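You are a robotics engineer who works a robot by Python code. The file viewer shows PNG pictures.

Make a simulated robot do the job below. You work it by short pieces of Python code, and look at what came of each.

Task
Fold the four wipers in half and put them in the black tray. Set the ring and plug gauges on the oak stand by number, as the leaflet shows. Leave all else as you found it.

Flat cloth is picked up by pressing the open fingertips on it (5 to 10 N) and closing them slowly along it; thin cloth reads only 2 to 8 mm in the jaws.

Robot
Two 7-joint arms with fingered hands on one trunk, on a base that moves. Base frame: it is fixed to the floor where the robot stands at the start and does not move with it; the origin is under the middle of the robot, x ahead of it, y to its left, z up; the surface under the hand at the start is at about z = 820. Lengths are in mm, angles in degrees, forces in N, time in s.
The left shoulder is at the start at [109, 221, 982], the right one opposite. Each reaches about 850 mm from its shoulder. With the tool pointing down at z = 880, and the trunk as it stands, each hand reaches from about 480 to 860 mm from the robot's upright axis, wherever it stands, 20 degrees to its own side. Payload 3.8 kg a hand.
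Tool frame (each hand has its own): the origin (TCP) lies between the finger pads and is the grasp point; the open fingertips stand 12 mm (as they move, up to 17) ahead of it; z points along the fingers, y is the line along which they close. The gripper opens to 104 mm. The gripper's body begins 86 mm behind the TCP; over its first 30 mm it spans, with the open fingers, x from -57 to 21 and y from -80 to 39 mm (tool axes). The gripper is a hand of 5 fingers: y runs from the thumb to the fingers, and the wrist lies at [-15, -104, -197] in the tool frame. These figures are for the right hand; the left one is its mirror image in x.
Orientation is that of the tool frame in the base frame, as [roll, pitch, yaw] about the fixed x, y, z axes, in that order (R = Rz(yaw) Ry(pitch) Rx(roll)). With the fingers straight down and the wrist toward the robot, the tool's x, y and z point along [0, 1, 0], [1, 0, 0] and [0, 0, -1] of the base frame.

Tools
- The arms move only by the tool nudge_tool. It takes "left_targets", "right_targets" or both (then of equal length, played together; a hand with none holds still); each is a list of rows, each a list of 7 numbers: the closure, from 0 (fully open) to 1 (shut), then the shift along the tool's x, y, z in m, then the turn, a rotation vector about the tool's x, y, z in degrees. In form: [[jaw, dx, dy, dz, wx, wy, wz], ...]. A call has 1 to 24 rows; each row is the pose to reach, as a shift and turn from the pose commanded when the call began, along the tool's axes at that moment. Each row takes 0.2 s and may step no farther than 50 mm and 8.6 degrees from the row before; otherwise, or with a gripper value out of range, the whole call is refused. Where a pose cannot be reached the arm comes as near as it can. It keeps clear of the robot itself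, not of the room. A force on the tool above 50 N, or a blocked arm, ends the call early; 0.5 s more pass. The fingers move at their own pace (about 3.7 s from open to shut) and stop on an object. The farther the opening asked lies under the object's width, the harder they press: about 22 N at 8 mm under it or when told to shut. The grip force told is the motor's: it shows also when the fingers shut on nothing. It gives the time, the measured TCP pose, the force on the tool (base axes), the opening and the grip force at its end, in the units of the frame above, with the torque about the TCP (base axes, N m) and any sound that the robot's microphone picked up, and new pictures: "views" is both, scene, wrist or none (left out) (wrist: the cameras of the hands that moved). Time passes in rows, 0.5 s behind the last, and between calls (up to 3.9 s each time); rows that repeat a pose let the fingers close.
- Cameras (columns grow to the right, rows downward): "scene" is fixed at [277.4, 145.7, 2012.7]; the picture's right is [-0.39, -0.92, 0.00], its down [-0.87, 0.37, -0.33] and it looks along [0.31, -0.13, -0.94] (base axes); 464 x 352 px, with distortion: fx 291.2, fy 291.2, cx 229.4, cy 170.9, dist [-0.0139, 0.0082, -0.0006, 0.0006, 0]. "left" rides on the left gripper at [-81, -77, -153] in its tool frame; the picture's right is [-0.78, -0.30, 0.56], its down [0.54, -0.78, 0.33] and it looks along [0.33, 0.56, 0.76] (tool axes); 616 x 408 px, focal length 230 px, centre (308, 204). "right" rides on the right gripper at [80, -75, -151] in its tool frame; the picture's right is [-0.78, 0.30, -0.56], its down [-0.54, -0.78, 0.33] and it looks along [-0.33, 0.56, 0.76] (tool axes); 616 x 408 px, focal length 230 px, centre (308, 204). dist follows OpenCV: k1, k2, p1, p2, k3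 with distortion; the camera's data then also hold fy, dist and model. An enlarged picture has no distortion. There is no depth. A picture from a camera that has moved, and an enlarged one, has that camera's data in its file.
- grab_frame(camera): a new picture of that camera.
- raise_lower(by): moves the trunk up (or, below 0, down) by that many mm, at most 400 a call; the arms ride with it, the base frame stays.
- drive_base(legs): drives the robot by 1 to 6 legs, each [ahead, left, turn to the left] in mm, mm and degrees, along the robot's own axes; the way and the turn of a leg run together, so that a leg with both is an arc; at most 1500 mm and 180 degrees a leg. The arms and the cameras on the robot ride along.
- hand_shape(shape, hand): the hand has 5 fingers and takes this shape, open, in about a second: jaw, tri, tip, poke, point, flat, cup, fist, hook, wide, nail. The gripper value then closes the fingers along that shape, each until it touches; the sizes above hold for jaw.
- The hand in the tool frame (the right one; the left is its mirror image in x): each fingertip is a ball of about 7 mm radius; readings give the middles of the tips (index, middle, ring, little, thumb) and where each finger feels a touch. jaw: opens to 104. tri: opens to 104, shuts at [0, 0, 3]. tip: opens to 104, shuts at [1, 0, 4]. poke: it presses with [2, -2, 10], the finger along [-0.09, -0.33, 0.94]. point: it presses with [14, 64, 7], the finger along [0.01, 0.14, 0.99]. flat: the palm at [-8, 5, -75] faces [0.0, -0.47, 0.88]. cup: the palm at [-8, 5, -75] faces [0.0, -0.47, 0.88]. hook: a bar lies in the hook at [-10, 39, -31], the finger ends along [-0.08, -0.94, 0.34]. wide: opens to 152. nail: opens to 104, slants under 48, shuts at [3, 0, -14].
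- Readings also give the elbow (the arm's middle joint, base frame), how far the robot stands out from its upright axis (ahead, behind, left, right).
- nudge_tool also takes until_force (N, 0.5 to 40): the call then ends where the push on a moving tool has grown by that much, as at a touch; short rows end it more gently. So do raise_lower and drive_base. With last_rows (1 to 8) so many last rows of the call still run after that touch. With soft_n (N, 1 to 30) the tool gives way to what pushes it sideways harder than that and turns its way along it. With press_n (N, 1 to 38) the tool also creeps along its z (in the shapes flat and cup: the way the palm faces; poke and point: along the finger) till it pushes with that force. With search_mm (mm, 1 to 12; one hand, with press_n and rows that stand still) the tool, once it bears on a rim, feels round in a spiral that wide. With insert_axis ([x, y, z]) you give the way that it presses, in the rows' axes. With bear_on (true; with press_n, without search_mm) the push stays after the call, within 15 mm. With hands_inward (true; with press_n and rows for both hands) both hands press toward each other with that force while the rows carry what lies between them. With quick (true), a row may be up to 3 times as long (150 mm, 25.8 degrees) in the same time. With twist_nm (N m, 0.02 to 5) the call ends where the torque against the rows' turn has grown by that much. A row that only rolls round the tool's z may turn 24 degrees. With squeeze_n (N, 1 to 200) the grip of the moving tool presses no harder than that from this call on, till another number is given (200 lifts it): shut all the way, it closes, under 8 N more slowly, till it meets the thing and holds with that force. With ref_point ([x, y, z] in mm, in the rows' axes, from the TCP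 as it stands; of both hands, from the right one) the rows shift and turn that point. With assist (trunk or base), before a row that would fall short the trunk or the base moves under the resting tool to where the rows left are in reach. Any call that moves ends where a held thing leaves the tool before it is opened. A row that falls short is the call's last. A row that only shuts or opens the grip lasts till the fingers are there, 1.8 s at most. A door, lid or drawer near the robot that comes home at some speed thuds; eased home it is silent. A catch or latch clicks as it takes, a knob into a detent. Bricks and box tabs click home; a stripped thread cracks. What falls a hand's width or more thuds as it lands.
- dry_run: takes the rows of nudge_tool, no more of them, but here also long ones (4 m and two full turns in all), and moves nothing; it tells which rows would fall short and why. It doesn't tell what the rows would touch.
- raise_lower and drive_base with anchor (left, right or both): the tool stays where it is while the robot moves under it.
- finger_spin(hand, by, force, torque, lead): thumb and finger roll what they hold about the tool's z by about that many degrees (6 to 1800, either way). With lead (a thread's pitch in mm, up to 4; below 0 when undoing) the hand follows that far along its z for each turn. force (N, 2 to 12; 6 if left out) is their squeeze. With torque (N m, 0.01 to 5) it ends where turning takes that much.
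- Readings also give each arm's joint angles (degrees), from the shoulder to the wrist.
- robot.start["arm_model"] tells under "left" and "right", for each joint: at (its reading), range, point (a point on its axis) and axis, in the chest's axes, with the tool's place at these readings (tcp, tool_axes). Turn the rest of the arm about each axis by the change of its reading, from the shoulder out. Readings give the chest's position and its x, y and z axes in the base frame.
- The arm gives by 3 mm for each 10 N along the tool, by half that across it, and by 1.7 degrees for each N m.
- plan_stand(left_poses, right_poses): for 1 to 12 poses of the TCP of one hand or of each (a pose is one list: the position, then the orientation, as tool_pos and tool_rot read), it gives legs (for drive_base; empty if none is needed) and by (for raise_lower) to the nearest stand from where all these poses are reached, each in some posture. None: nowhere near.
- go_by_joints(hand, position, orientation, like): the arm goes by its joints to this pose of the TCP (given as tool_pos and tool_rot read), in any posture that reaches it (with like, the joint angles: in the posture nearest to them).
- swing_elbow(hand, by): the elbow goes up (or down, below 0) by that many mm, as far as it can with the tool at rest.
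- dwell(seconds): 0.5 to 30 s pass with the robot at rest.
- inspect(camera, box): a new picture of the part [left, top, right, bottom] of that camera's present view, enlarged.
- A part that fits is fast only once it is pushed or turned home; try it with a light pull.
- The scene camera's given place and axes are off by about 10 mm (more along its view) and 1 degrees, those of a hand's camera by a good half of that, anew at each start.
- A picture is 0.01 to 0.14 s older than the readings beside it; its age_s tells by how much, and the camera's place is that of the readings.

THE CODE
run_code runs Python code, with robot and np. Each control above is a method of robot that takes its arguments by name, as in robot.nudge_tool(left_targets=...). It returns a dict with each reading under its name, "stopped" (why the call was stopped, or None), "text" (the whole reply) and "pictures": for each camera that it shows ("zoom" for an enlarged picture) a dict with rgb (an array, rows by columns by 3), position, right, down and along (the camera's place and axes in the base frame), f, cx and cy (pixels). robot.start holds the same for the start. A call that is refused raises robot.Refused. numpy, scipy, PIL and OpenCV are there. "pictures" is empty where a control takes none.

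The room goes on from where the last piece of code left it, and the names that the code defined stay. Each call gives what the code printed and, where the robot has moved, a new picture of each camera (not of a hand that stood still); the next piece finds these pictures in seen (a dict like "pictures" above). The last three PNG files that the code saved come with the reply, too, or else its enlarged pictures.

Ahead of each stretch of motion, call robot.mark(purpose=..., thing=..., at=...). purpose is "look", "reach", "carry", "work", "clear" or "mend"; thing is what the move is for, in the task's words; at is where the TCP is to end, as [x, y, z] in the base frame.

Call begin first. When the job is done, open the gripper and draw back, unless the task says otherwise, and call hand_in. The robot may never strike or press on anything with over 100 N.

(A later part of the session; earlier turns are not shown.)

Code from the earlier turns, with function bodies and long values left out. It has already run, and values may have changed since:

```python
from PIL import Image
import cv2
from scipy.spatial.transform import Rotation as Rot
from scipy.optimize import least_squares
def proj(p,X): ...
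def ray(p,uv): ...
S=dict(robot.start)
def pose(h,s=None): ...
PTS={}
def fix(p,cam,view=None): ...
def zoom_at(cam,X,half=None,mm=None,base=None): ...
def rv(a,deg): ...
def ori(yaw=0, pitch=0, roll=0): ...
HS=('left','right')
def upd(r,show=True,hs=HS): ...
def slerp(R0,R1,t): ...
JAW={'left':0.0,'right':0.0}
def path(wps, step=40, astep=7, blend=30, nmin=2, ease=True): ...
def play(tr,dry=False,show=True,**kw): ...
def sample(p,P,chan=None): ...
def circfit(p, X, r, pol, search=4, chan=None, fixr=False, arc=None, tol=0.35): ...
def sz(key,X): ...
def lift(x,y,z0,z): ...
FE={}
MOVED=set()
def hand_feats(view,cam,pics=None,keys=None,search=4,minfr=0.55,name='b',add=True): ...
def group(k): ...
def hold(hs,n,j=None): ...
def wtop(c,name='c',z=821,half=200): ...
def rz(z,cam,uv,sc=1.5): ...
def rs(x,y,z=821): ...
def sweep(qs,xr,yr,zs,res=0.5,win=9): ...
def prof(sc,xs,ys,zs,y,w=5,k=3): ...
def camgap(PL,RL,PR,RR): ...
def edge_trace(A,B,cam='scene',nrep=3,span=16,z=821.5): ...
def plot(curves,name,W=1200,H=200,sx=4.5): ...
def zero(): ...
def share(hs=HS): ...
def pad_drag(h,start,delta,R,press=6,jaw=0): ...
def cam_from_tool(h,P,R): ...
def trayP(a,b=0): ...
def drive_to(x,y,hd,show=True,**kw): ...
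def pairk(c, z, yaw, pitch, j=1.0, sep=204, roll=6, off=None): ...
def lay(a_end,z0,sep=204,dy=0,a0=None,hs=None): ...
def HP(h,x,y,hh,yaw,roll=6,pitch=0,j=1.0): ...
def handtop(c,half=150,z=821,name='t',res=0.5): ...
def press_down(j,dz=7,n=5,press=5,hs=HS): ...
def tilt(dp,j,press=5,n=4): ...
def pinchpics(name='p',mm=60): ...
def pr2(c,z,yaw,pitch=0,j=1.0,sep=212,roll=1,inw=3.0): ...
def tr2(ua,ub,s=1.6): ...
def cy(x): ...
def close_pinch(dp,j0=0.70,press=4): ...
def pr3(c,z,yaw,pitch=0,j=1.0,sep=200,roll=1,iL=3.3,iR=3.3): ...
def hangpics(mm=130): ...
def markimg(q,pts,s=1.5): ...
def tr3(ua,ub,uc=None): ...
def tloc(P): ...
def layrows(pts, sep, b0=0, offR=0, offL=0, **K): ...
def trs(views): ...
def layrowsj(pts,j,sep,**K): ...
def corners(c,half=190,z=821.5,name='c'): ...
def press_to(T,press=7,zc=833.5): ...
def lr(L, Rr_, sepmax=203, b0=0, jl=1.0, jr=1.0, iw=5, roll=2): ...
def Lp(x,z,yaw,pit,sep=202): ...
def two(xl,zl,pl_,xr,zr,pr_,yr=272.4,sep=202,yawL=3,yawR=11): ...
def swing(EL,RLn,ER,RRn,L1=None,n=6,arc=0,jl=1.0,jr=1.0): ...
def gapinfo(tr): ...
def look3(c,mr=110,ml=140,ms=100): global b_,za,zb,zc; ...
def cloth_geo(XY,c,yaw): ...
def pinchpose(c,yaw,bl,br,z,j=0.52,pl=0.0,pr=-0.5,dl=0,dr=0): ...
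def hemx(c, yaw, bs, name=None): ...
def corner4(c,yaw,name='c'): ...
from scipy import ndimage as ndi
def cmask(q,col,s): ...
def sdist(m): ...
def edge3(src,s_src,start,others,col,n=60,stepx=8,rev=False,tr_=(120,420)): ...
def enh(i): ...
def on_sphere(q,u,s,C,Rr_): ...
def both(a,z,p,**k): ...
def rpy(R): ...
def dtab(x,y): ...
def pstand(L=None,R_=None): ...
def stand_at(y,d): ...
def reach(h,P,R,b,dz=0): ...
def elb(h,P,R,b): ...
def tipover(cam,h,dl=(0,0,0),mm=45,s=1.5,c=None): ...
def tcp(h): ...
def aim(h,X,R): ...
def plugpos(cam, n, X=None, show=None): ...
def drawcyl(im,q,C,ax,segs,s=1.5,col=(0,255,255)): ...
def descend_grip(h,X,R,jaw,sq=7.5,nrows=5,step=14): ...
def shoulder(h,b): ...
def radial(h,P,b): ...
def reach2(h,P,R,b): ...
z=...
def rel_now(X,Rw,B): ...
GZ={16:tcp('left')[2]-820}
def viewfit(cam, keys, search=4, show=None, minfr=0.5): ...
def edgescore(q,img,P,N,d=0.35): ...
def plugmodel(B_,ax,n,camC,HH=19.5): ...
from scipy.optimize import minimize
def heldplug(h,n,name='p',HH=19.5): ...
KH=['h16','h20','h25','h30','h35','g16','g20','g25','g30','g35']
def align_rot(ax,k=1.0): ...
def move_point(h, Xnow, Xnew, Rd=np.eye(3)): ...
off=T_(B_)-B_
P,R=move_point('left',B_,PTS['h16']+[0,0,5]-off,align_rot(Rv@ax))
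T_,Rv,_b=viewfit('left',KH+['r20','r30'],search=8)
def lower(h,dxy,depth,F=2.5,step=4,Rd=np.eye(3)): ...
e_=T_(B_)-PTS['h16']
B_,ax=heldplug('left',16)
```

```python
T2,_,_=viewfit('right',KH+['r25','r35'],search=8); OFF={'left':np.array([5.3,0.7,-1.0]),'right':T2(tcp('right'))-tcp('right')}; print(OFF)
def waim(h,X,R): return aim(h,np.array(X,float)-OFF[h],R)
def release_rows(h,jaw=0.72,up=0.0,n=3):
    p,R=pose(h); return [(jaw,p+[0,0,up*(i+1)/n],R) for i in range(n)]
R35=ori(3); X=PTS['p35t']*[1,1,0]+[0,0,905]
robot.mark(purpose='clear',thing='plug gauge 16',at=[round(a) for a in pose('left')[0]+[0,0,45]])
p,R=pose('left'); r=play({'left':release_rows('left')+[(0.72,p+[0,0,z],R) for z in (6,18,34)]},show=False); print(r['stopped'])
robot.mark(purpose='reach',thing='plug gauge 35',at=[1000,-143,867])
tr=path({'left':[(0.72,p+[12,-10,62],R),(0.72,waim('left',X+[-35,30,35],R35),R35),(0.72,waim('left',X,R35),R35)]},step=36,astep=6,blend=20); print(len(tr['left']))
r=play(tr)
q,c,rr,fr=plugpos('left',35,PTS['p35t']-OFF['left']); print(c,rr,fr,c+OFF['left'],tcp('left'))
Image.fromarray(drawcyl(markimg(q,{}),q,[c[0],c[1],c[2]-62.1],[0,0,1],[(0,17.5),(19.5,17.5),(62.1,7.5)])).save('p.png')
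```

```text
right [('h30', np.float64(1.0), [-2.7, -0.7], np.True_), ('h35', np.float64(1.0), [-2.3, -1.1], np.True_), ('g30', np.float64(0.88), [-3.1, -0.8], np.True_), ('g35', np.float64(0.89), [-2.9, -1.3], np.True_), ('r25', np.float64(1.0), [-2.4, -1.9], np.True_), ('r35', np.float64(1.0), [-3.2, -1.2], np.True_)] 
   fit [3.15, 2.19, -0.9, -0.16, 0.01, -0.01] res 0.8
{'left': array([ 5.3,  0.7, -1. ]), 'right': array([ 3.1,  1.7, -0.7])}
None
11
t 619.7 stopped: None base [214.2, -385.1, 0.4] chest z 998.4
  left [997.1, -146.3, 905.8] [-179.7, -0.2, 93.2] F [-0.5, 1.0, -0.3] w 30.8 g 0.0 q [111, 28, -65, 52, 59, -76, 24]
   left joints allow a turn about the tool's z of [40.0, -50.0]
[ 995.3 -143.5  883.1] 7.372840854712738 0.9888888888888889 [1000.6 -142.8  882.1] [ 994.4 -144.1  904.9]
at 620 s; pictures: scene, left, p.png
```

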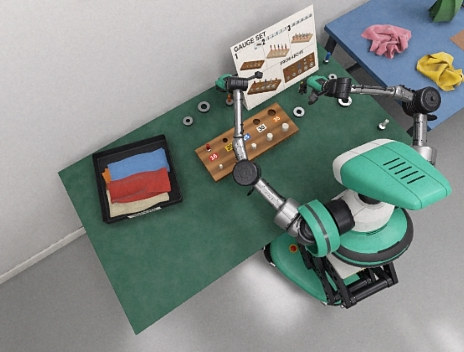

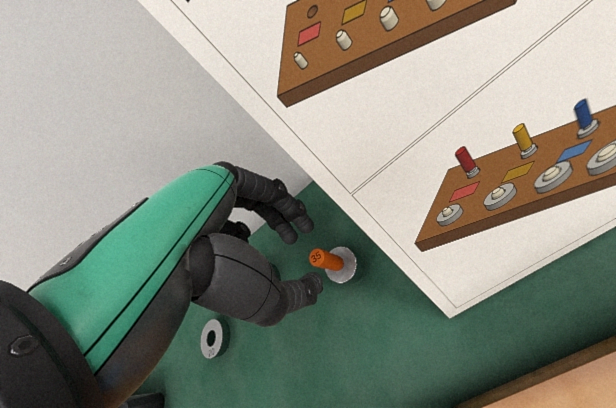

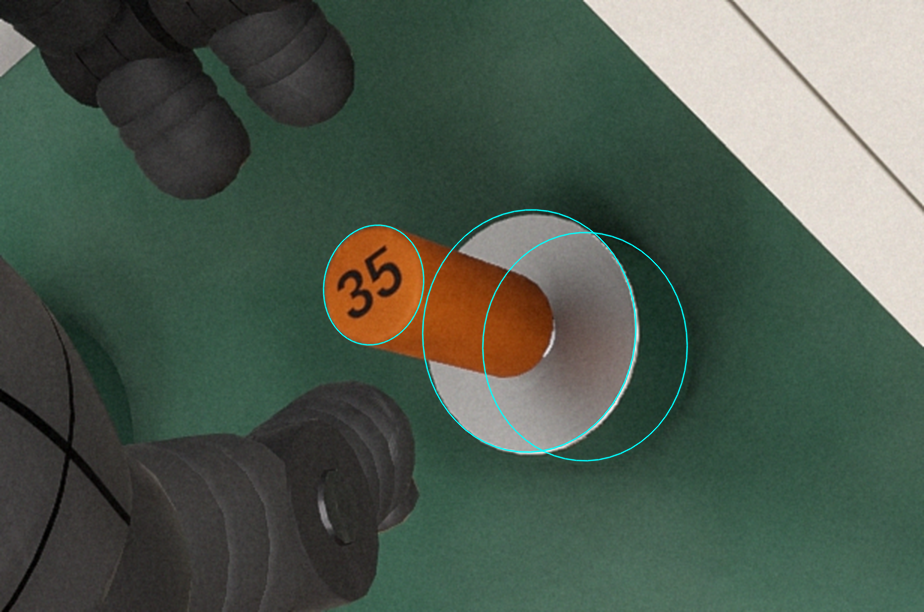

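```python
GC={'left':np.array([1.1,1.6,0]),'right':np.array([0,1.6,0])}   # where a handle settles, tool axes
def grip_plug(h,n,c,R):
    X=np.array([c[0],c[1],c[2]-15.1])-R@GC[h]
    r=descend_grip(h,X,R,0.76); GZ[n]=tcp(h)[2]-(c[2]-62.1); return r
r=grip_plug('left',35,c,R35); B_,ax=heldplug('left',35)
```

```text
t 624.3 stopped: None base [214.2, -385.1, 0.4] chest z 997.0
  left [997.1, -147.4, 868.8] [179.9, 0.0, 92.7] F [0.0, 0.8, 0.2] w 6.8 g 6.1 q [108, 30, -68, 57, 60, -73, 26]
   left_mean force [0.02, 0.54, -0.07]
   left_touch [[-4.2, 4.9, 4.3], [6.1, 6.6, 3.4], None, None, [0.2, -7.3, 3.1]]
   right_mean force [0.16, 0.56, 0.54]
   left joints allow a turn about the tool's z of [40.0, -60.0]
[[-9.3, 8.9, 3.9], [8.5, 9.4, 4.1]] [-0.2, -13.6, 3.7] {'left_touch': [[-4.2, 4.9, 4.3], [6.1, 6.6, 3.4], None, None, [0.2, -7.3, 3.1]]}
plug fit [1.1 2.1 1.4 1.2 0.2] bottom [ 994.2 -144.1  820.8] tilt [1.7 1.4]
at 624 s; pictures: scene, left, p.png
```

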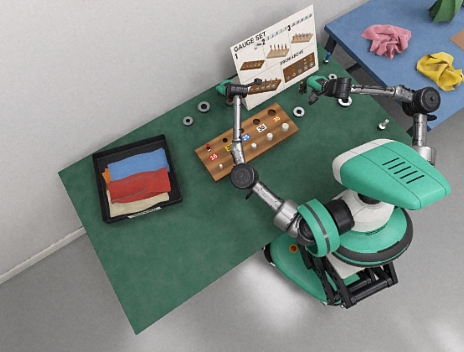

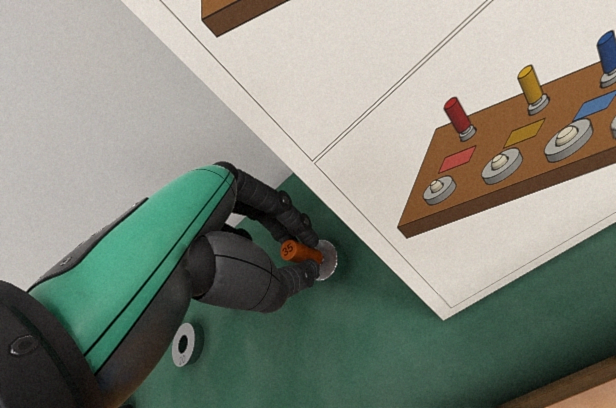

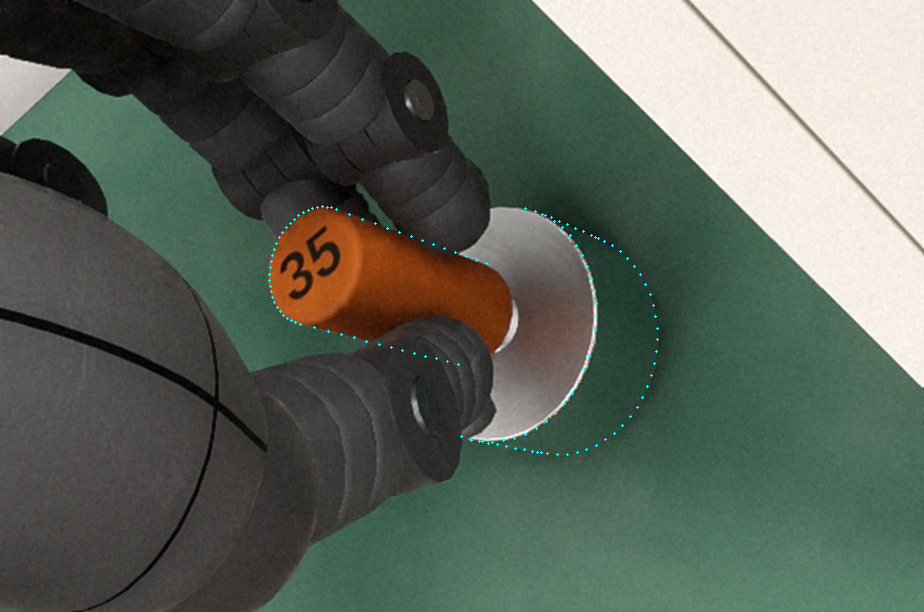

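```python
def hover_pose(h,n,B_,yaw,up=6):
    p,R=pose(h); y0=np.degrees(np.arctan2(R[1,1],R[0,1])); return move_point(h,B_,PTS['h%d'%n]+[0,0,up]-OFF[h],rv([0,0,1],yaw-y0))
p,R=pose('left'); PH,RH=hover_pose('left',35,B_+[0.6,0.3,0],-10)
R30=ori(30); X30=PTS['p30t']*[1,1,0]+[0,0,905]; pr,Rr=pose('right')
wp={'left':[(1.0,p+[-4,2,40],R),(1.0,np.array([890,-165,930.]),slerp(R,RH,0.5)),(1.0,PH+[0,12,28],RH),(1.0,PH,RH)],
    'right':[(0.65,np.array([775,-490,962.]),slerp(Rr,R30,0.25)),(0.72,np.array([690,-630,955.]),slerp(Rr,R30,0.7)),(0.72,waim('right',X30+[8,12,28],R30),R30),(0.72,waim('right',X30,R30),R30)]}
tr=path(wp,step=30,astep=6,blend=22); gapinfo(tr); play(tr,dry=True)
```

```text
16 gap [216, 232, 256, 277, 292, 307, 324, 342, 360, 371, 376, 380, 384, 390, 392, 394]
['every row is in reach']
at 624 s; pictures: scene
```

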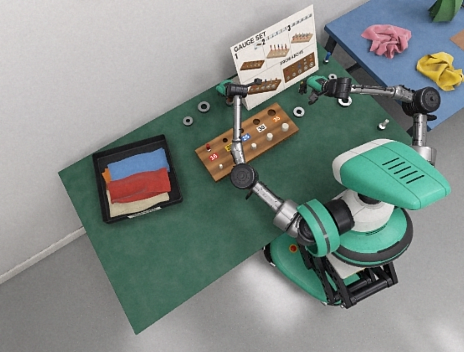

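```python
robot.mark(purpose='carry',thing='plug gauge 35',at=[866,-295,880])
r=play(tr,squeeze_n=12)
T_,Rv,_b=viewfit('left',['h30','h25','g35','g30','r25','h35'],search=8); B_,ax=heldplug('left',35); e_=T_(B_)-PTS['h35']; print(e_,T_(B_)-B_)
```

```text
t 628.2 stopped: None base [214.2, -385.1, 0.4] chest z 997.1
  left [861.6, -298.7, 900.1] [179.9, -0.1, 79.8] F [-0.2, 0.7, -2.3] w 6.2 g 12.4 q [107, 35, -68, 95, 62, -85, 45]
  right [603.7, -730.9, 908.4] [-180.0, -0.1, 120.1] F [0.1, 0.2, 0.3] w 29.7 g 0.1 q [127, 114, -77, 134, 110, -78, -7]
   left_touch [[-5.3, 4.8, 2.4], [6.0, 6.2, 4.0], None, None, [-0.2, -7.2, 3.2]]
   left joints allow a turn about the tool's z of [110.0, -110.0]
   right joints allow a turn about the tool's z of [30.0, -100.0]
left [('h30', np.float64(0.8), [-2.3, 2.3], np.True_), ('h25', np.float64(1.0), [-2.3, 3.6], np.True_), ('g35', np.float64(0.78), [-2.7, 1.2], np.True_), ('r25', np.float64(1.0), [-2.7, 1.0], np.True_), ('h35', np.float64(0.5), [-3.7, 2.4], np.False_)] 
   fit [2.43, -0.04, -0.93, -0.29, -0.1, -0.03] res 0.3
plug fit [1.6 1.2 3.8 0.9 0.5] bottom [ 857.7 -295.5  852. ] tilt [4.4 1.1]
[-5.3 -2.   6.2] [ 2.8 -1.1 -1.1]
at 628 s; pictures: scene, right, left, p.png
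```

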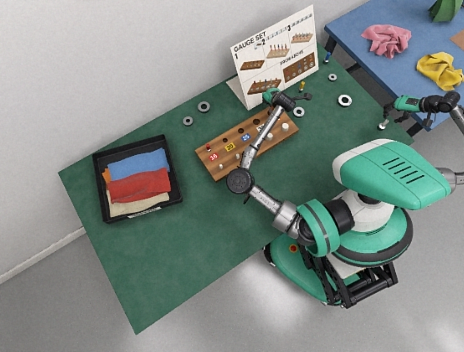

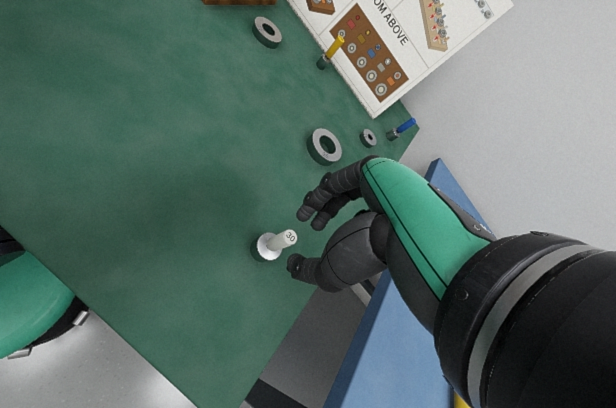

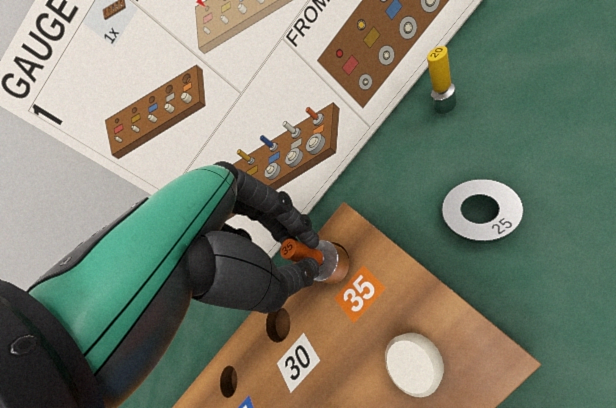

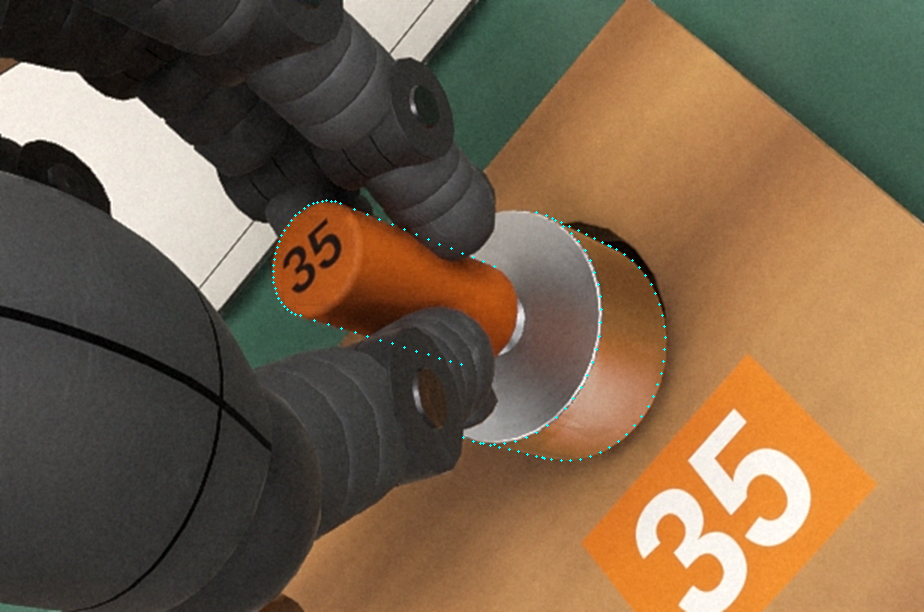

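```python
def refine(h,n,keys,up=3.0,bias=0.9):
    global T_,Rv,B_,ax,e_
    off=T_(B_)-B_; OFF[h]=off.copy(); a=Rv@ax; p,R=pose(h)
    cam=p+R@[-81 if h=='left' else 80,-77,-153]; u=(B_-cam)*[1,1,0]; u/=np.linalg.norm(u)
    P,R2=move_point(h,B_,PTS['h%d'%n]+[0,0,up]-off,align_rot(a,0.75))
    r=play(path({h:[(1.0,P,R2)]},step=5,astep=1.6))
    T_,Rv,_b=viewfit(h,keys,search=8); B_,ax=heldplug(h,n); e_=T_(B_)-PTS['h%d'%n]; print(e_.round(1),(T_(B_)-B_).round(1))
refine('left',35,['h30','h25','g35','g30','r25'])
```

```text
t 629.5 stopped: None base [214.2, -385.1, 0.4] chest z 997.1
  left [864.6, -298.0, 896.3] [176.9, -1.7, 79.8] F [-0.3, 0.7, -2.2] w 7.0 g 11.9 q [107, 36, -68, 98, 58, -84, 46]
   left_touch [[-4.9, 4.2, 3.5], [5.2, 6.4, 3.8], None, None, [0.2, -6.8, 3.9]]
   left joints allow a turn about the tool's z of [120.0, -120.0]
left [('h30', np.float64(0.9), [-2.0, 2.6], np.True_), ('h25', np.float64(1.0), [-2.0, 4.1], np.True_), ('g35', np.float64(0.81), [-2.5, 1.3], np.True_), ('r25', np.float64(1.0), [-2.4, 1.0], np.True_)] 
   fit [2.28, -0.03, -1.02, -0.32, -0.08, -0.04] res 0.2
plug fit [ 1.5  1.7  1.7  0.8 -0. ] bottom [ 862.5 -294.2  848.5] tilt [2.  0.9]
[-0.8 -0.8  2.6] [ 2.6 -1.1 -1.3]
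at 630 s; pictures: scene, left, p.png
```

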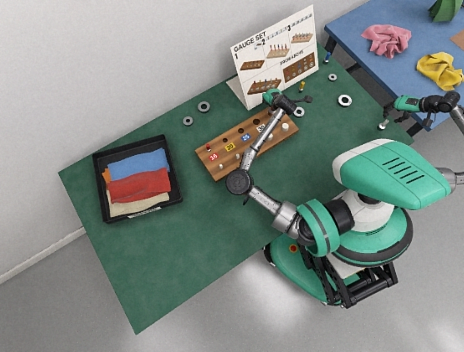

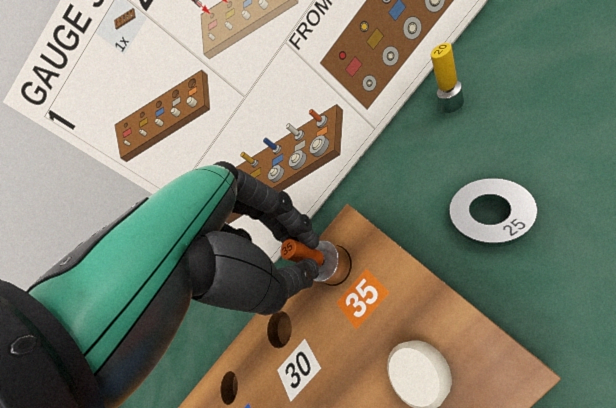

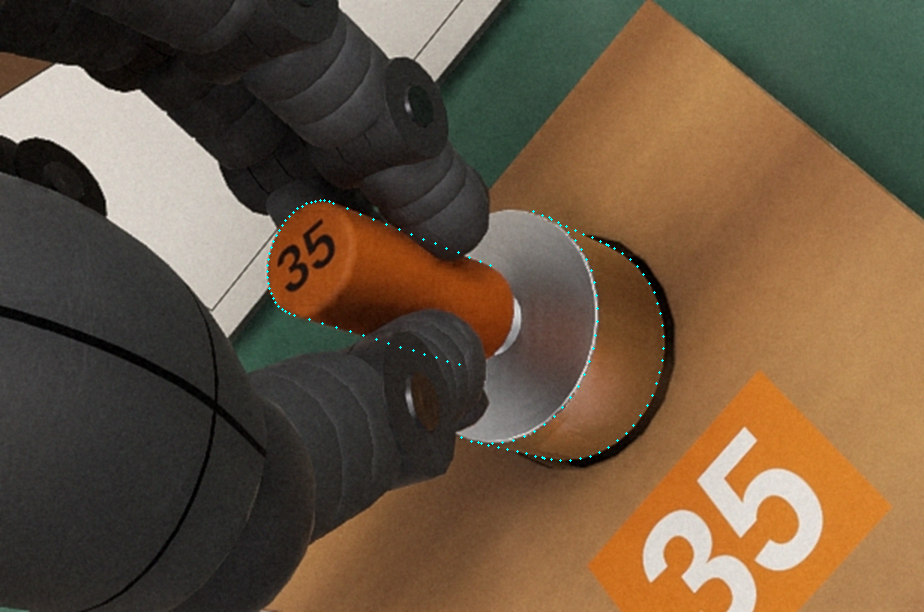

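```python
r=lower('left',-e_[:2]*0.7,21,F=3.0)
B_,ax=heldplug('left',35); print(B_+OFF['left']-PTS['h35'])
```

```text
t 631.5 stopped: stopped in row 7 (left hand): the force on the tool changed by as much as was asked; the commanded pose now lies on the row's line, as far along as the tool got base [214.2, -385.1, 0.4] chest z 997.0
  left [865.2, -297.0, 881.1] [176.9, -1.7, 79.8] F [-0.3, 0.4, -0.5] w 6.8 g 11.7 q [105, 36, -69, 98, 57, -82, 47]
   left_touch [[-5.1, 4.1, 2.6], [5.1, 6.2, 4.1], None, None, [0.9, -7.1, 2.3]]
   left joints allow a turn about the tool's z of [120.0, -120.0]
   stopped in row 7 (left hand) the force on the tool changed by as much as was asked; the commanded pose now lies on the row's line, as far along as the tool got
went [  0.6   1.  -15.2] [[-5.1, 4.1, 2.6], [5.1, 6.2, 4.1], None, None, [0.9, -7.1, 2.3]]
plug fit [ 1.1  1.2  1.3  0.5 -0.6] bottom [ 863.1 -293.5  833.9] tilt [1.5 0.6]
[  0.1   0.  -11.9]
at 632 s; pictures: scene, left, p.png
```

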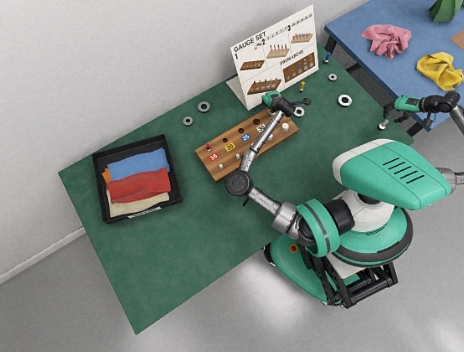

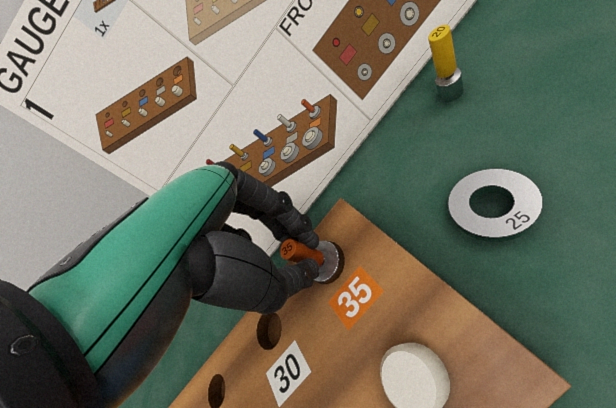

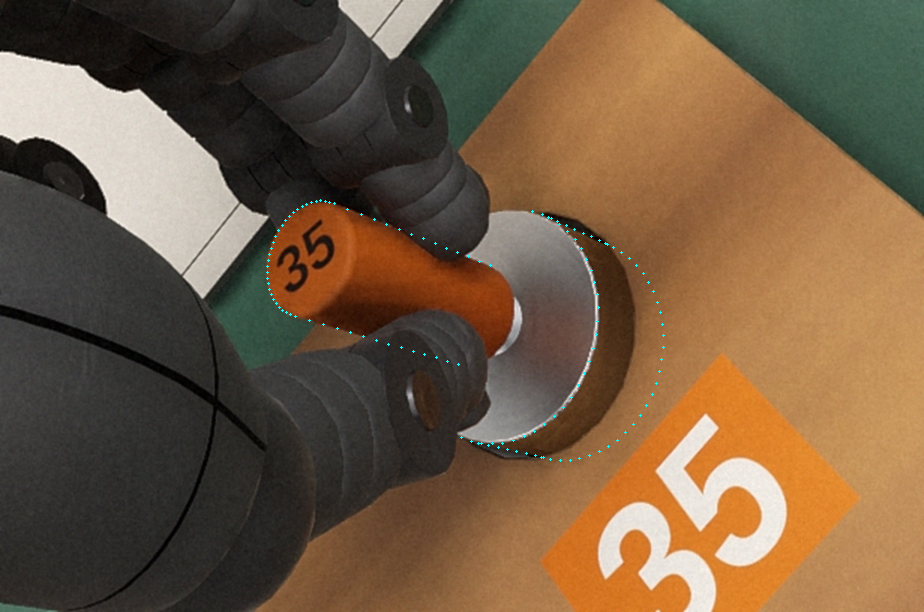

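```python
zq=fix(z,'scene') if isinstance(z,dict) else None
if zq is None: zq=fix(robot.inspect(camera='scene',box=[226,0,326,110])['pictures']['zoom'],'scene')
Ll,Lr=PTS['lf_l'],PTS['lf_r']; ul=(Lr-Ll)/np.linalg.norm(Lr-Ll); nl=np.array([-ul[1],ul[0],0])
for nm,u,C0 in (('tl',(255,461),Ll),('tr',(1050,42),Lr)):
    d=ray(zq,np.array(u)/3); t=((C0-zq['position'])@ul)/(d@ul); X=zq['position']+d*t; print(nm,X.round(),((X-C0)@nl).round(),np.degrees(np.arctan2((X-C0)@nl,X[2]-820)).round(1))
# both top corners at one height, a line parallel to the bottom edge and of its length
for zt in (1040,1080,1100,1120,1150):
    P_=[zq['position']+ray(zq,np.array(u)/3)*(zt-zq['position'][2])/ray(zq,np.array(u)/3)[2] for u in ((255,461),(1050,42))]
    print(zt,[(round((X-Ll)@ul),round((X-Ll)@nl)) for X in P_],round(np.linalg.norm(Lr-Ll)))
```

```text
tl [1080. -183. 1081.] 150.0 30.0
tr [1159. -599. 1078.] 152.0 30.4
1040 [(21, 183), (460, 182)] 423
1080 [(0, 151), (421, 151)] 423
1100 [(-10, 135), (402, 135)] 423
1120 [(-20, 120), (383, 119)] 423
1150 [(-35, 96), (354, 96)] 423
at 632 s; pictures: 1454_zoom.png
```

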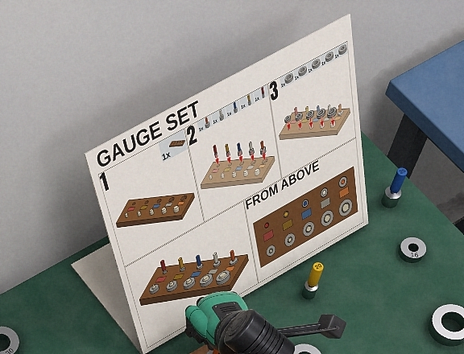

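```python
def let_go(h,thing,jaw=0.72,ups=(6,18,34)):
    p,R=pose(h); robot.mark(purpose='clear',thing=thing,at=[round(a) for a in p+[0,0,ups[-1]]])
    r=play({h:release_rows(h,jaw)+[(jaw,p+[0,0,z],R) for z in ups]},show=False); print('released',r['stopped']); return p,R
def show_plug(h,n):
    q,c,rr,fr=plugpos(h,n,PTS['p%dt'%n]-OFF[h]); print(c.round(1),round(rr,1),round(fr,2),'world',(c+OFF[h]).round(1),'tcp',tcp(h).round(1))
    Image.fromarray(drawcyl(markimg(q,{}),q,[c[0],c[1],c[2]-62.1],[0,0,1],[(0,n/2),(19.5,n/2),(62.1,7.5)])).save('p.png'); return c
p,R=let_go('left','plug gauge 35')
R20=ori(-24); X=PTS['p20t']*[1,1,0]+[0,0,905]
robot.mark(purpose='reach',thing='plug gauge 20',at=[932,-482,867])
tr=path({'left':[(0.72,p+[4,-22,52],R),(0.72,waim('left',X+[-12,32,24],R20),R20),(0.72,waim('left',X,R20),R20)]},step=36,astep=6,blend=18); print(len(tr['left']))
r=play(tr); c20=show_plug('left',20)
```

```text
released None
8
t 636.2 stopped: None base [214.2, -385.1, 0.4] chest z 996.4
  left [930.7, -483.6, 907.0] [-179.9, 0.0, 66.1] F [-0.2, 0.8, 0.1] w 30.5 g 0.1 q [116, -4, -73, 46, 67, -72, 26]
   left joints allow a turn about the tool's z of [30.0, -40.0]
[ 930.2 -479.8  883.3] 7.4 0.86 world [ 933.  -480.9  882.1] tcp [ 929.3 -480.4  906.1]
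at 636 s; pictures: scene, left, p.png
```

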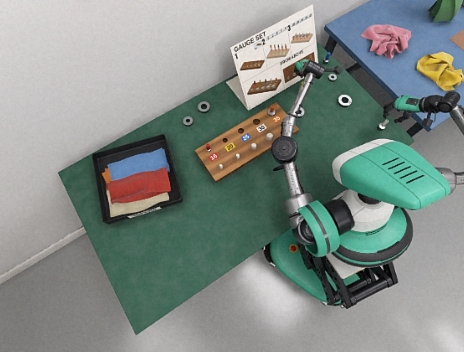

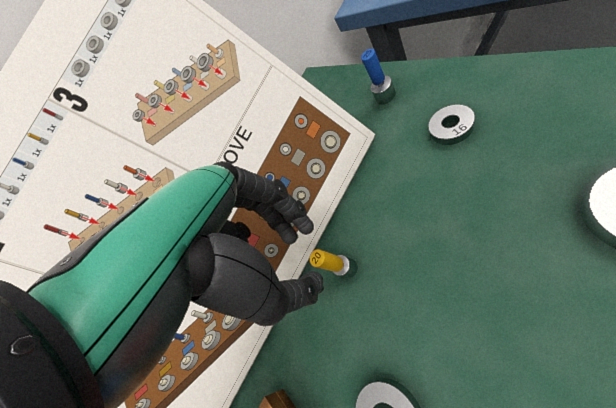

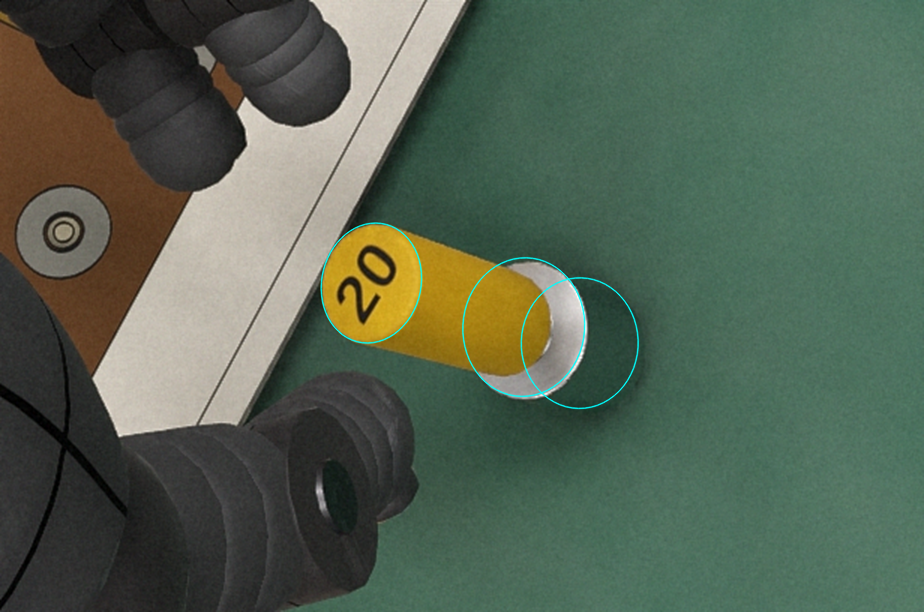

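```python
c30=show_plug('right',30)
```

```text
[ 610.  -720.9  882.9] 7.5 0.71 world [ 613.1 -719.2  882.1] tcp [ 609.  -726.9  905.7]
at 636 s; pictures: p.png
```

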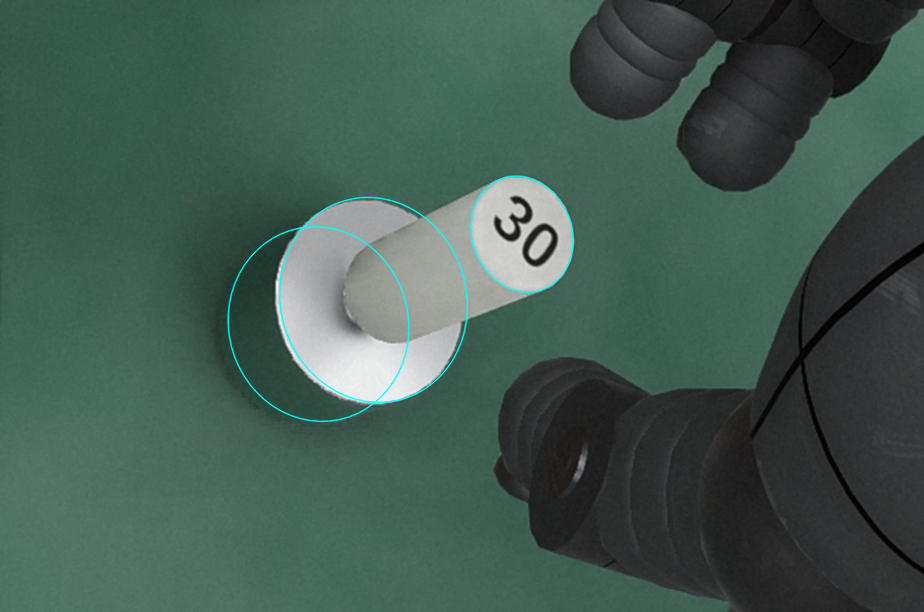

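```python
robot.mark(purpose='reach',thing='plug gauges 20 and 30',at=[613,-725,867])
tg={'left':(c20,R20,20),'right':(c30,R30,30)}
wp={}
for h,(c,R,n) in tg.items():
    X=np.array([c[0],c[1],c[2]-15.1])-R@GC[h]; P=aim(h,X,R); wp[h]=[(0.76,P+[0,0,29],R),(0.76,P,R)]
tr=path(wp,step=13,astep=4,blend=4); tr={h:[(0.76,P,R) for j,P,R in tr[h]] for h in HS}
r=play(tr,show=False,until_force=4); print(r['stopped'])
if not r['stopped']:
    r=upd(robot.nudge_tool(**{h+'_targets':[[1.0,0,0,0,0,0,0]]*5 for h in HS},squeeze_n=7.5)); JAW['left']=JAW['right']=1.0
    for h,(c,R,n) in tg.items(): GZ[n]=tcp(h)[2]-(c[2]-62.1)
    BL,axL=heldplug('left',20,'p'); BR,axR=heldplug('right',30,'s')
```

```text
None
t 640.7 stopped: None base [214.2, -385.1, 0.4] chest z 996.5
  left [930.6, -483.5, 869.0] [-180.0, 0.0, 66.1] F [-0.4, 0.8, -0.1] w 4.1 g 5.0 q [115, -1, -80, 50, 70, -67, 29]
  right [603.3, -726.4, 870.2] [179.9, -0.2, 120.1] F [0.4, 0.4, 0.5] w 9.2 g 5.4 q [124, 118, -82, 138, 106, -71, -9]
   left_mean force [-0.31, 0.76, -0.07]
   left_touch [[-4.8, 5.5, 4.7], [4.5, 5.8, 3.9], None, None, [1.1, -7.0, 3.7]]
   right_mean force [0.66, 0.6, 0.62]
   right_touch [[4.4, 5.8, 3.3], [-4.9, 7.3, 3.1], None, None, [-0.1, -5.8, 2.2]]
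   left joints allow a turn about the tool's z of [40.0, -50.0]
   right joints allow a turn about the tool's z of [10.0, -110.0]
plug fit [2.1 0.7 1.8 0.6 0.1] bottom [ 929.8 -480.1  821.1] tilt [2.  0.7]
plug fit [ 0.6 -0.8  3.9 -0.7 -0.4] bottom [ 605.9 -722.5  821.3] tilt [ 4.4 -0.9]
at 641 s; pictures: scene, right, left, p.png, s.png
```

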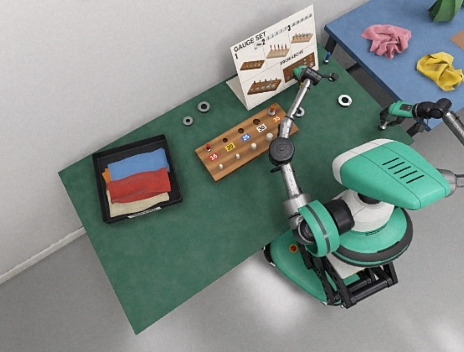

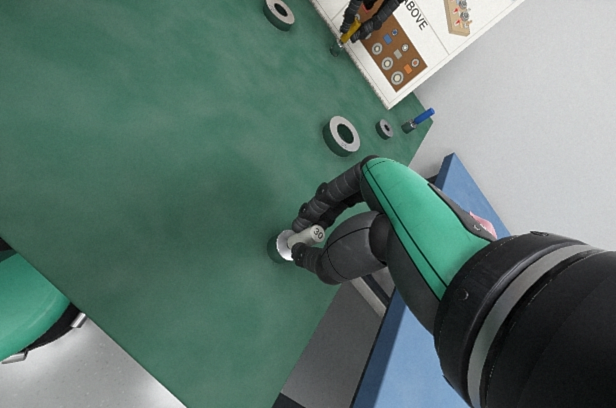

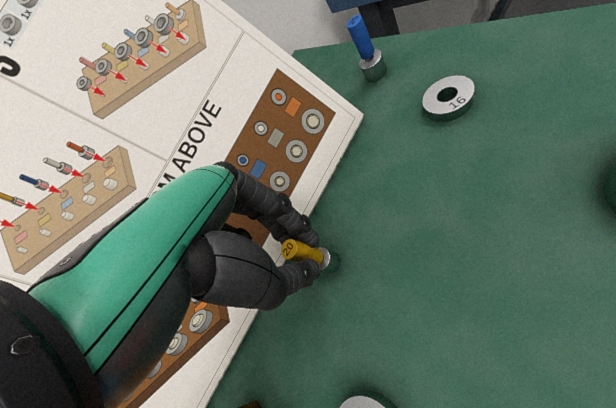

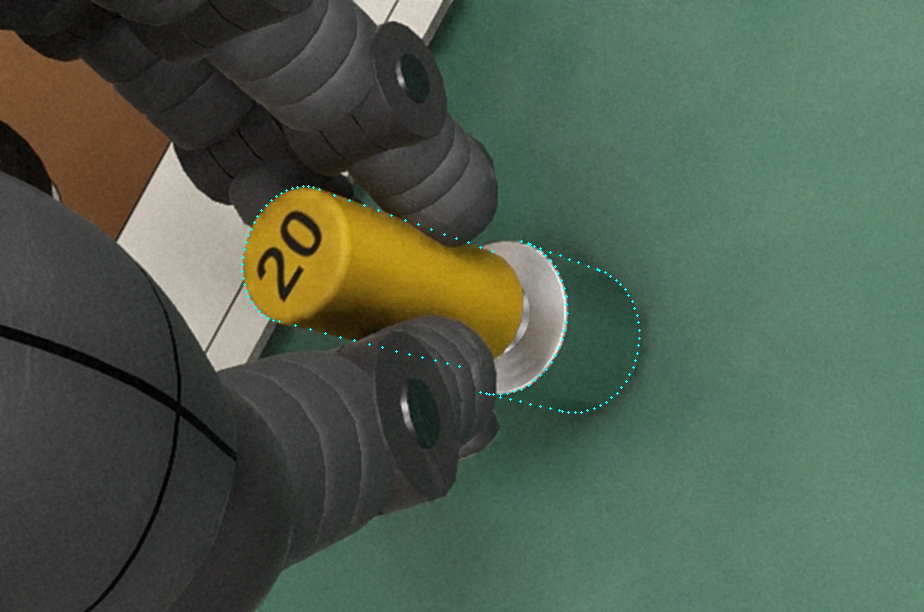

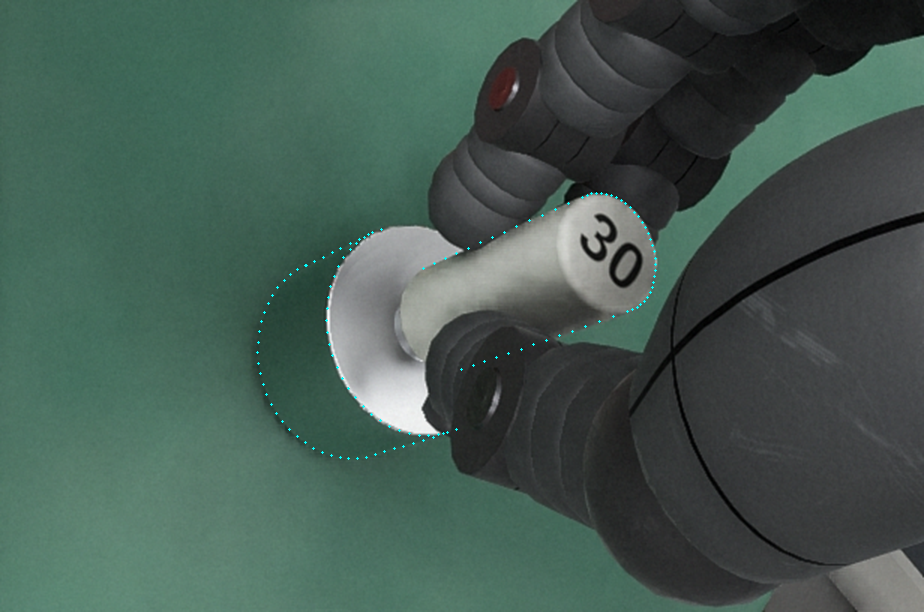

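```python
OFF['left']=np.array([4.6,0.3,-1.1])
def hover_pose(h,n,B_,yaw,up=6,ax=None,k=0.7):
    p,R=pose(h); y0=np.degrees(np.arctan2(R[1,1],R[0,1])); Rd=rv([0,0,1],yaw-y0)
    if ax is not None: Rd=Rd@align_rot(ax,k)
    return move_point(h,B_,PTS['h%d'%n]+[0,0,up]-OFF[h],Rd)
p,R=pose('left'); PH,RH=hover_pose('left',20,BL,10,5,axL); pr,Rr=pose('right'); RW=ori(33)
wp={'left':[(1.0,p+[-5,8,55],R),(1.0,np.array([885,-360,958.]),slerp(R,RH,0.3)),(1.0,np.array([835,-140,950.]),slerp(R,RH,0.85)),(1.0,PH+[2,-8,28],RH),(1.0,PH,RH)],
    'right':[(1.0,pr+[2,4,50],Rr),(1.0,np.array([640,-660,945.]),Rr),(1.0,np.array([725,-510,950.]),RW),(1.0,np.array([760,-445,950.]),RW),(1.0,np.array([768,-430,950.]),RW)]}
tr=path(wp,step=34,astep=6,blend=22); gapinfo(tr); play(tr,dry=True)
robot.mark(purpose='carry',thing='plug gauge 20',at=[820,-46,880])
r=play(tr,squeeze_n=9)
KL=['h25','h30','g20','g25','g30','r30','r20']
T_,Rv,_b=viewfit('left',KL,search=8); B_,ax=heldplug('left',20); e_=T_(B_)-PTS['h20']; print(e_,T_(B_)-B_)
```

```text
18 gap [333, 331, 325, 315, 305, 297, 288, 280, 273, 267, 261, 257, 255, 251, 248, 245, 241, 239]
['every row is in reach']
t 644.8 stopped: None base [214.2, -385.1, 0.4] chest z 996.5
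  left [816.8, -49.5, 897.2] [178.8, -1.0, 99.9] F [-0.3, 0.7, -0.5] w 4.6 g 8.5 q [115, 72, -77, 108, 69, -80, 45]
  right [768.4, -429.3, 949.1] [-179.9, 0.1, 123.0] F [0.2, 0.6, -1.1] w 8.1 g 8.8 q [126, 43, -80, 109, 86, -76, 36]
   left_touch [[-5.5, 5.2, 3.9], [5.7, 6.7, 3.9], None, None, [0.0, -6.9, 3.9]]
   right_touch [[5.6, 4.7, 4.4], [-5.5, 6.7, 3.6], None, None, [-1.4, -5.9, 2.8]]
   left joints allow a turn about the tool's z of [130.0, -130.0]
   right joints allow a turn about the tool's z of [150.0, -120.0]
left [('h25', np.float64(0.97), [-3.9, -0.3], np.True_), ('h30', np.float64(0.9), [-4.1, -0.5], np.True_), ('g20', np.float64(0.68), [-4.6, 0.3], np.True_), ('g25', np.float64(0.67), [-4.6, -1.6], np.True_), ('r30', np.float64(1.0), [-3.9, 0.2], np.True_), ('r20', np.float64(0.43), [-3.7, 0.7], np.False_)] 
   fit [3.62, 1.08, -1.21, -0.16, -0.22, -0.08] res 2.6
plug fit [1.5 1.8 1.8 0.3 0.1] bottom [813.9 -46.1 849.2] tilt [2.  0.4]
[-1.6  0.4  3.3] [ 4.5  0.5 -1.3]
at 645 s; pictures: scene, right, left, p.png
```

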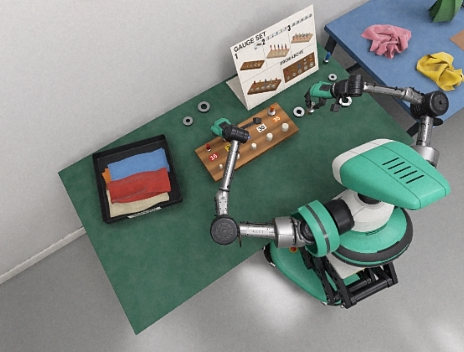

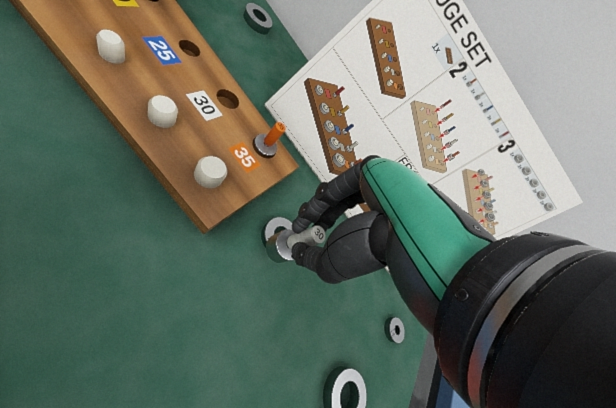

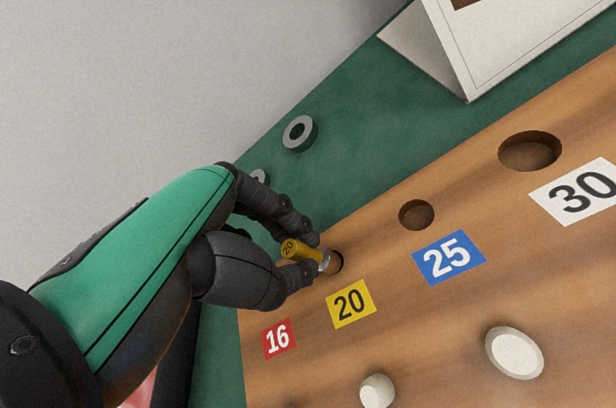

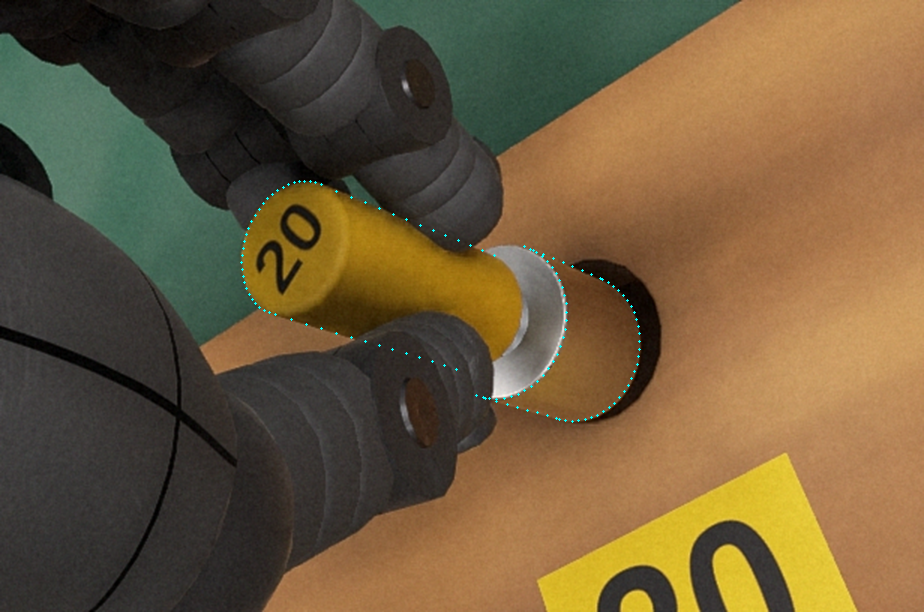

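```python
OFF['left']=T_(B_)-B_
r=lower('left',-e_[:2],21,F=2.5)
B_,ax=heldplug('left',20); print(B_+OFF['left']-PTS['h20'])
```

```text
t 646.8 stopped: stopped in row 7 (left hand): the force on the tool changed by as much as was asked; the commanded pose now lies on the row's line, as far along as the tool got base [214.2, -385.1, 0.4] chest z 996.4
  left [818.7, -50.2, 881.2] [178.8, -1.1, 99.9] F [-0.1, 0.9, -0.7] w 4.6 g 9.0 q [113, 72, -77, 109, 68, -78, 46]
   left_touch [[-5.4, 5.4, 3.4], [5.6, 5.9, 2.8], None, None, [1.1, -7.5, 2.4]]
   right_touch [[5.3, 4.7, 4.3], [-5.5, 7.3, 3.2], None, None, [-0.5, -5.6, 1.8]]
   left joints allow a turn about the tool's z of [130.0, -140.0]
   stopped in row 7 (left hand) the force on the tool changed by as much as was asked; the commanded pose now lies on the row's line, as far along as the tool got
went [  1.9  -0.7 -16. ] [[-5.4, 5.4, 3.4], [5.6, 5.9, 2.8], None, None, [1.1, -7.5, 2.4]]
plug fit [ 1.   1.5  1.3 -0.2 -0.6] bottom [815.6 -46.6 833.9] tilt [ 1.5 -0.2]
[  0.2  -0.1 -12. ]
at 647 s; pictures: scene, left, p.png
```

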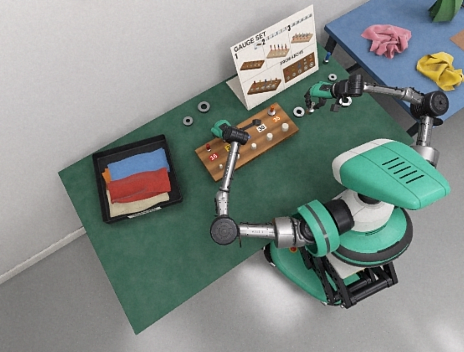

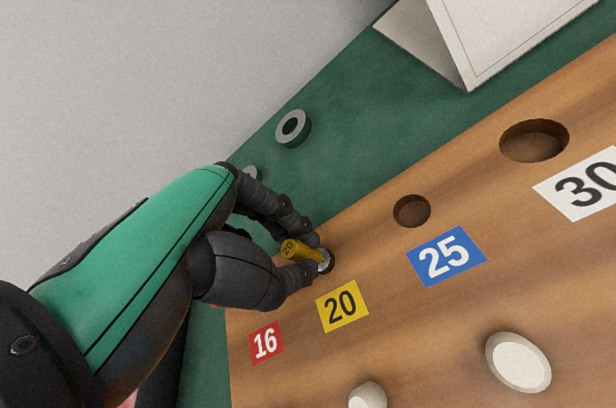

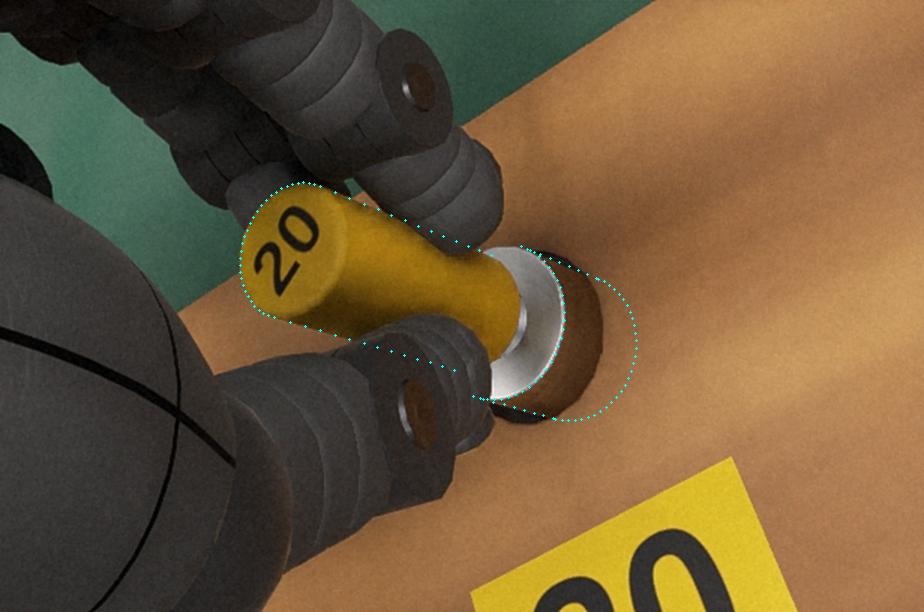

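```python
BR,axR=heldplug('right',30,None); T2,Rv2,_=viewfit('right',['h30','h25','g30','g35','g25','r35','r16'],search=8); OFF['right']=T2(BR)-BR; print(OFF['right'])
p,R=let_go('left','plug gauge 20')
RR20=ori(18); XR=PTS['r20']*[1,1,0]+[0,0,875]
pr,Rr=pose('right'); PH,RH=hover_pose('right',30,BR,34,6,Rv2@axR)
wp={'left':[(0.68,p+[20,12,55],R),(0.5,waim('left',XR+[-50,-32,62],RR20),RR20),(0.42,waim('left',XR+[-10,-6,22],RR20),RR20),(0.42,waim('left',XR,RR20),RR20)],
    'right':[(1.0,np.array([785,-380,952.]),Rr),(1.0,np.array([825,-260,950.]),RH),(1.0,PH+[-3,-6,26],RH),(1.0,PH,RH)]}
tr=path(wp,step=30,astep=6,blend=20); gapinfo(tr); play(tr,dry=True)
```

```text
plug fit [ 0.7 -0.8  2.2 -1.2 -0.8] bottom [ 772.2 -424.9  900.3] tilt [ 2.5 -1.4]
right [('h30', np.float64(1.0), [-4.9, 2.4], np.True_), ('h25', np.float64(1.0), [-5.0, 2.8], np.True_), ('g30', np.float64(0.62), [-5.2, 2.2], np.True_), ('g35', np.float64(0.84), [-5.0, 1.8], np.True_), ('g25', np.float64(0.61), [-5.5, 2.7], np.True_), ('r35', np.float64(0.63), [-4.8, 2.3], np.True_), ('r16', np.float64(1.0), [-2.8, -0.2], np.True_)] 
   fit [6.3, -1.53, -0.57, 0.01, 0.2, -0.06] res 3.3
[ 5.5 -1.6 -1. ]
released None
11 gap [229, 214, 200, 197, 197, 199, 204, 209, 216, 220, 222]
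['every row is in reach']
at 650 s; pictures: scene, left, 1492_zoom.png, 1493_zoom.png, 1494_zoom.png
```

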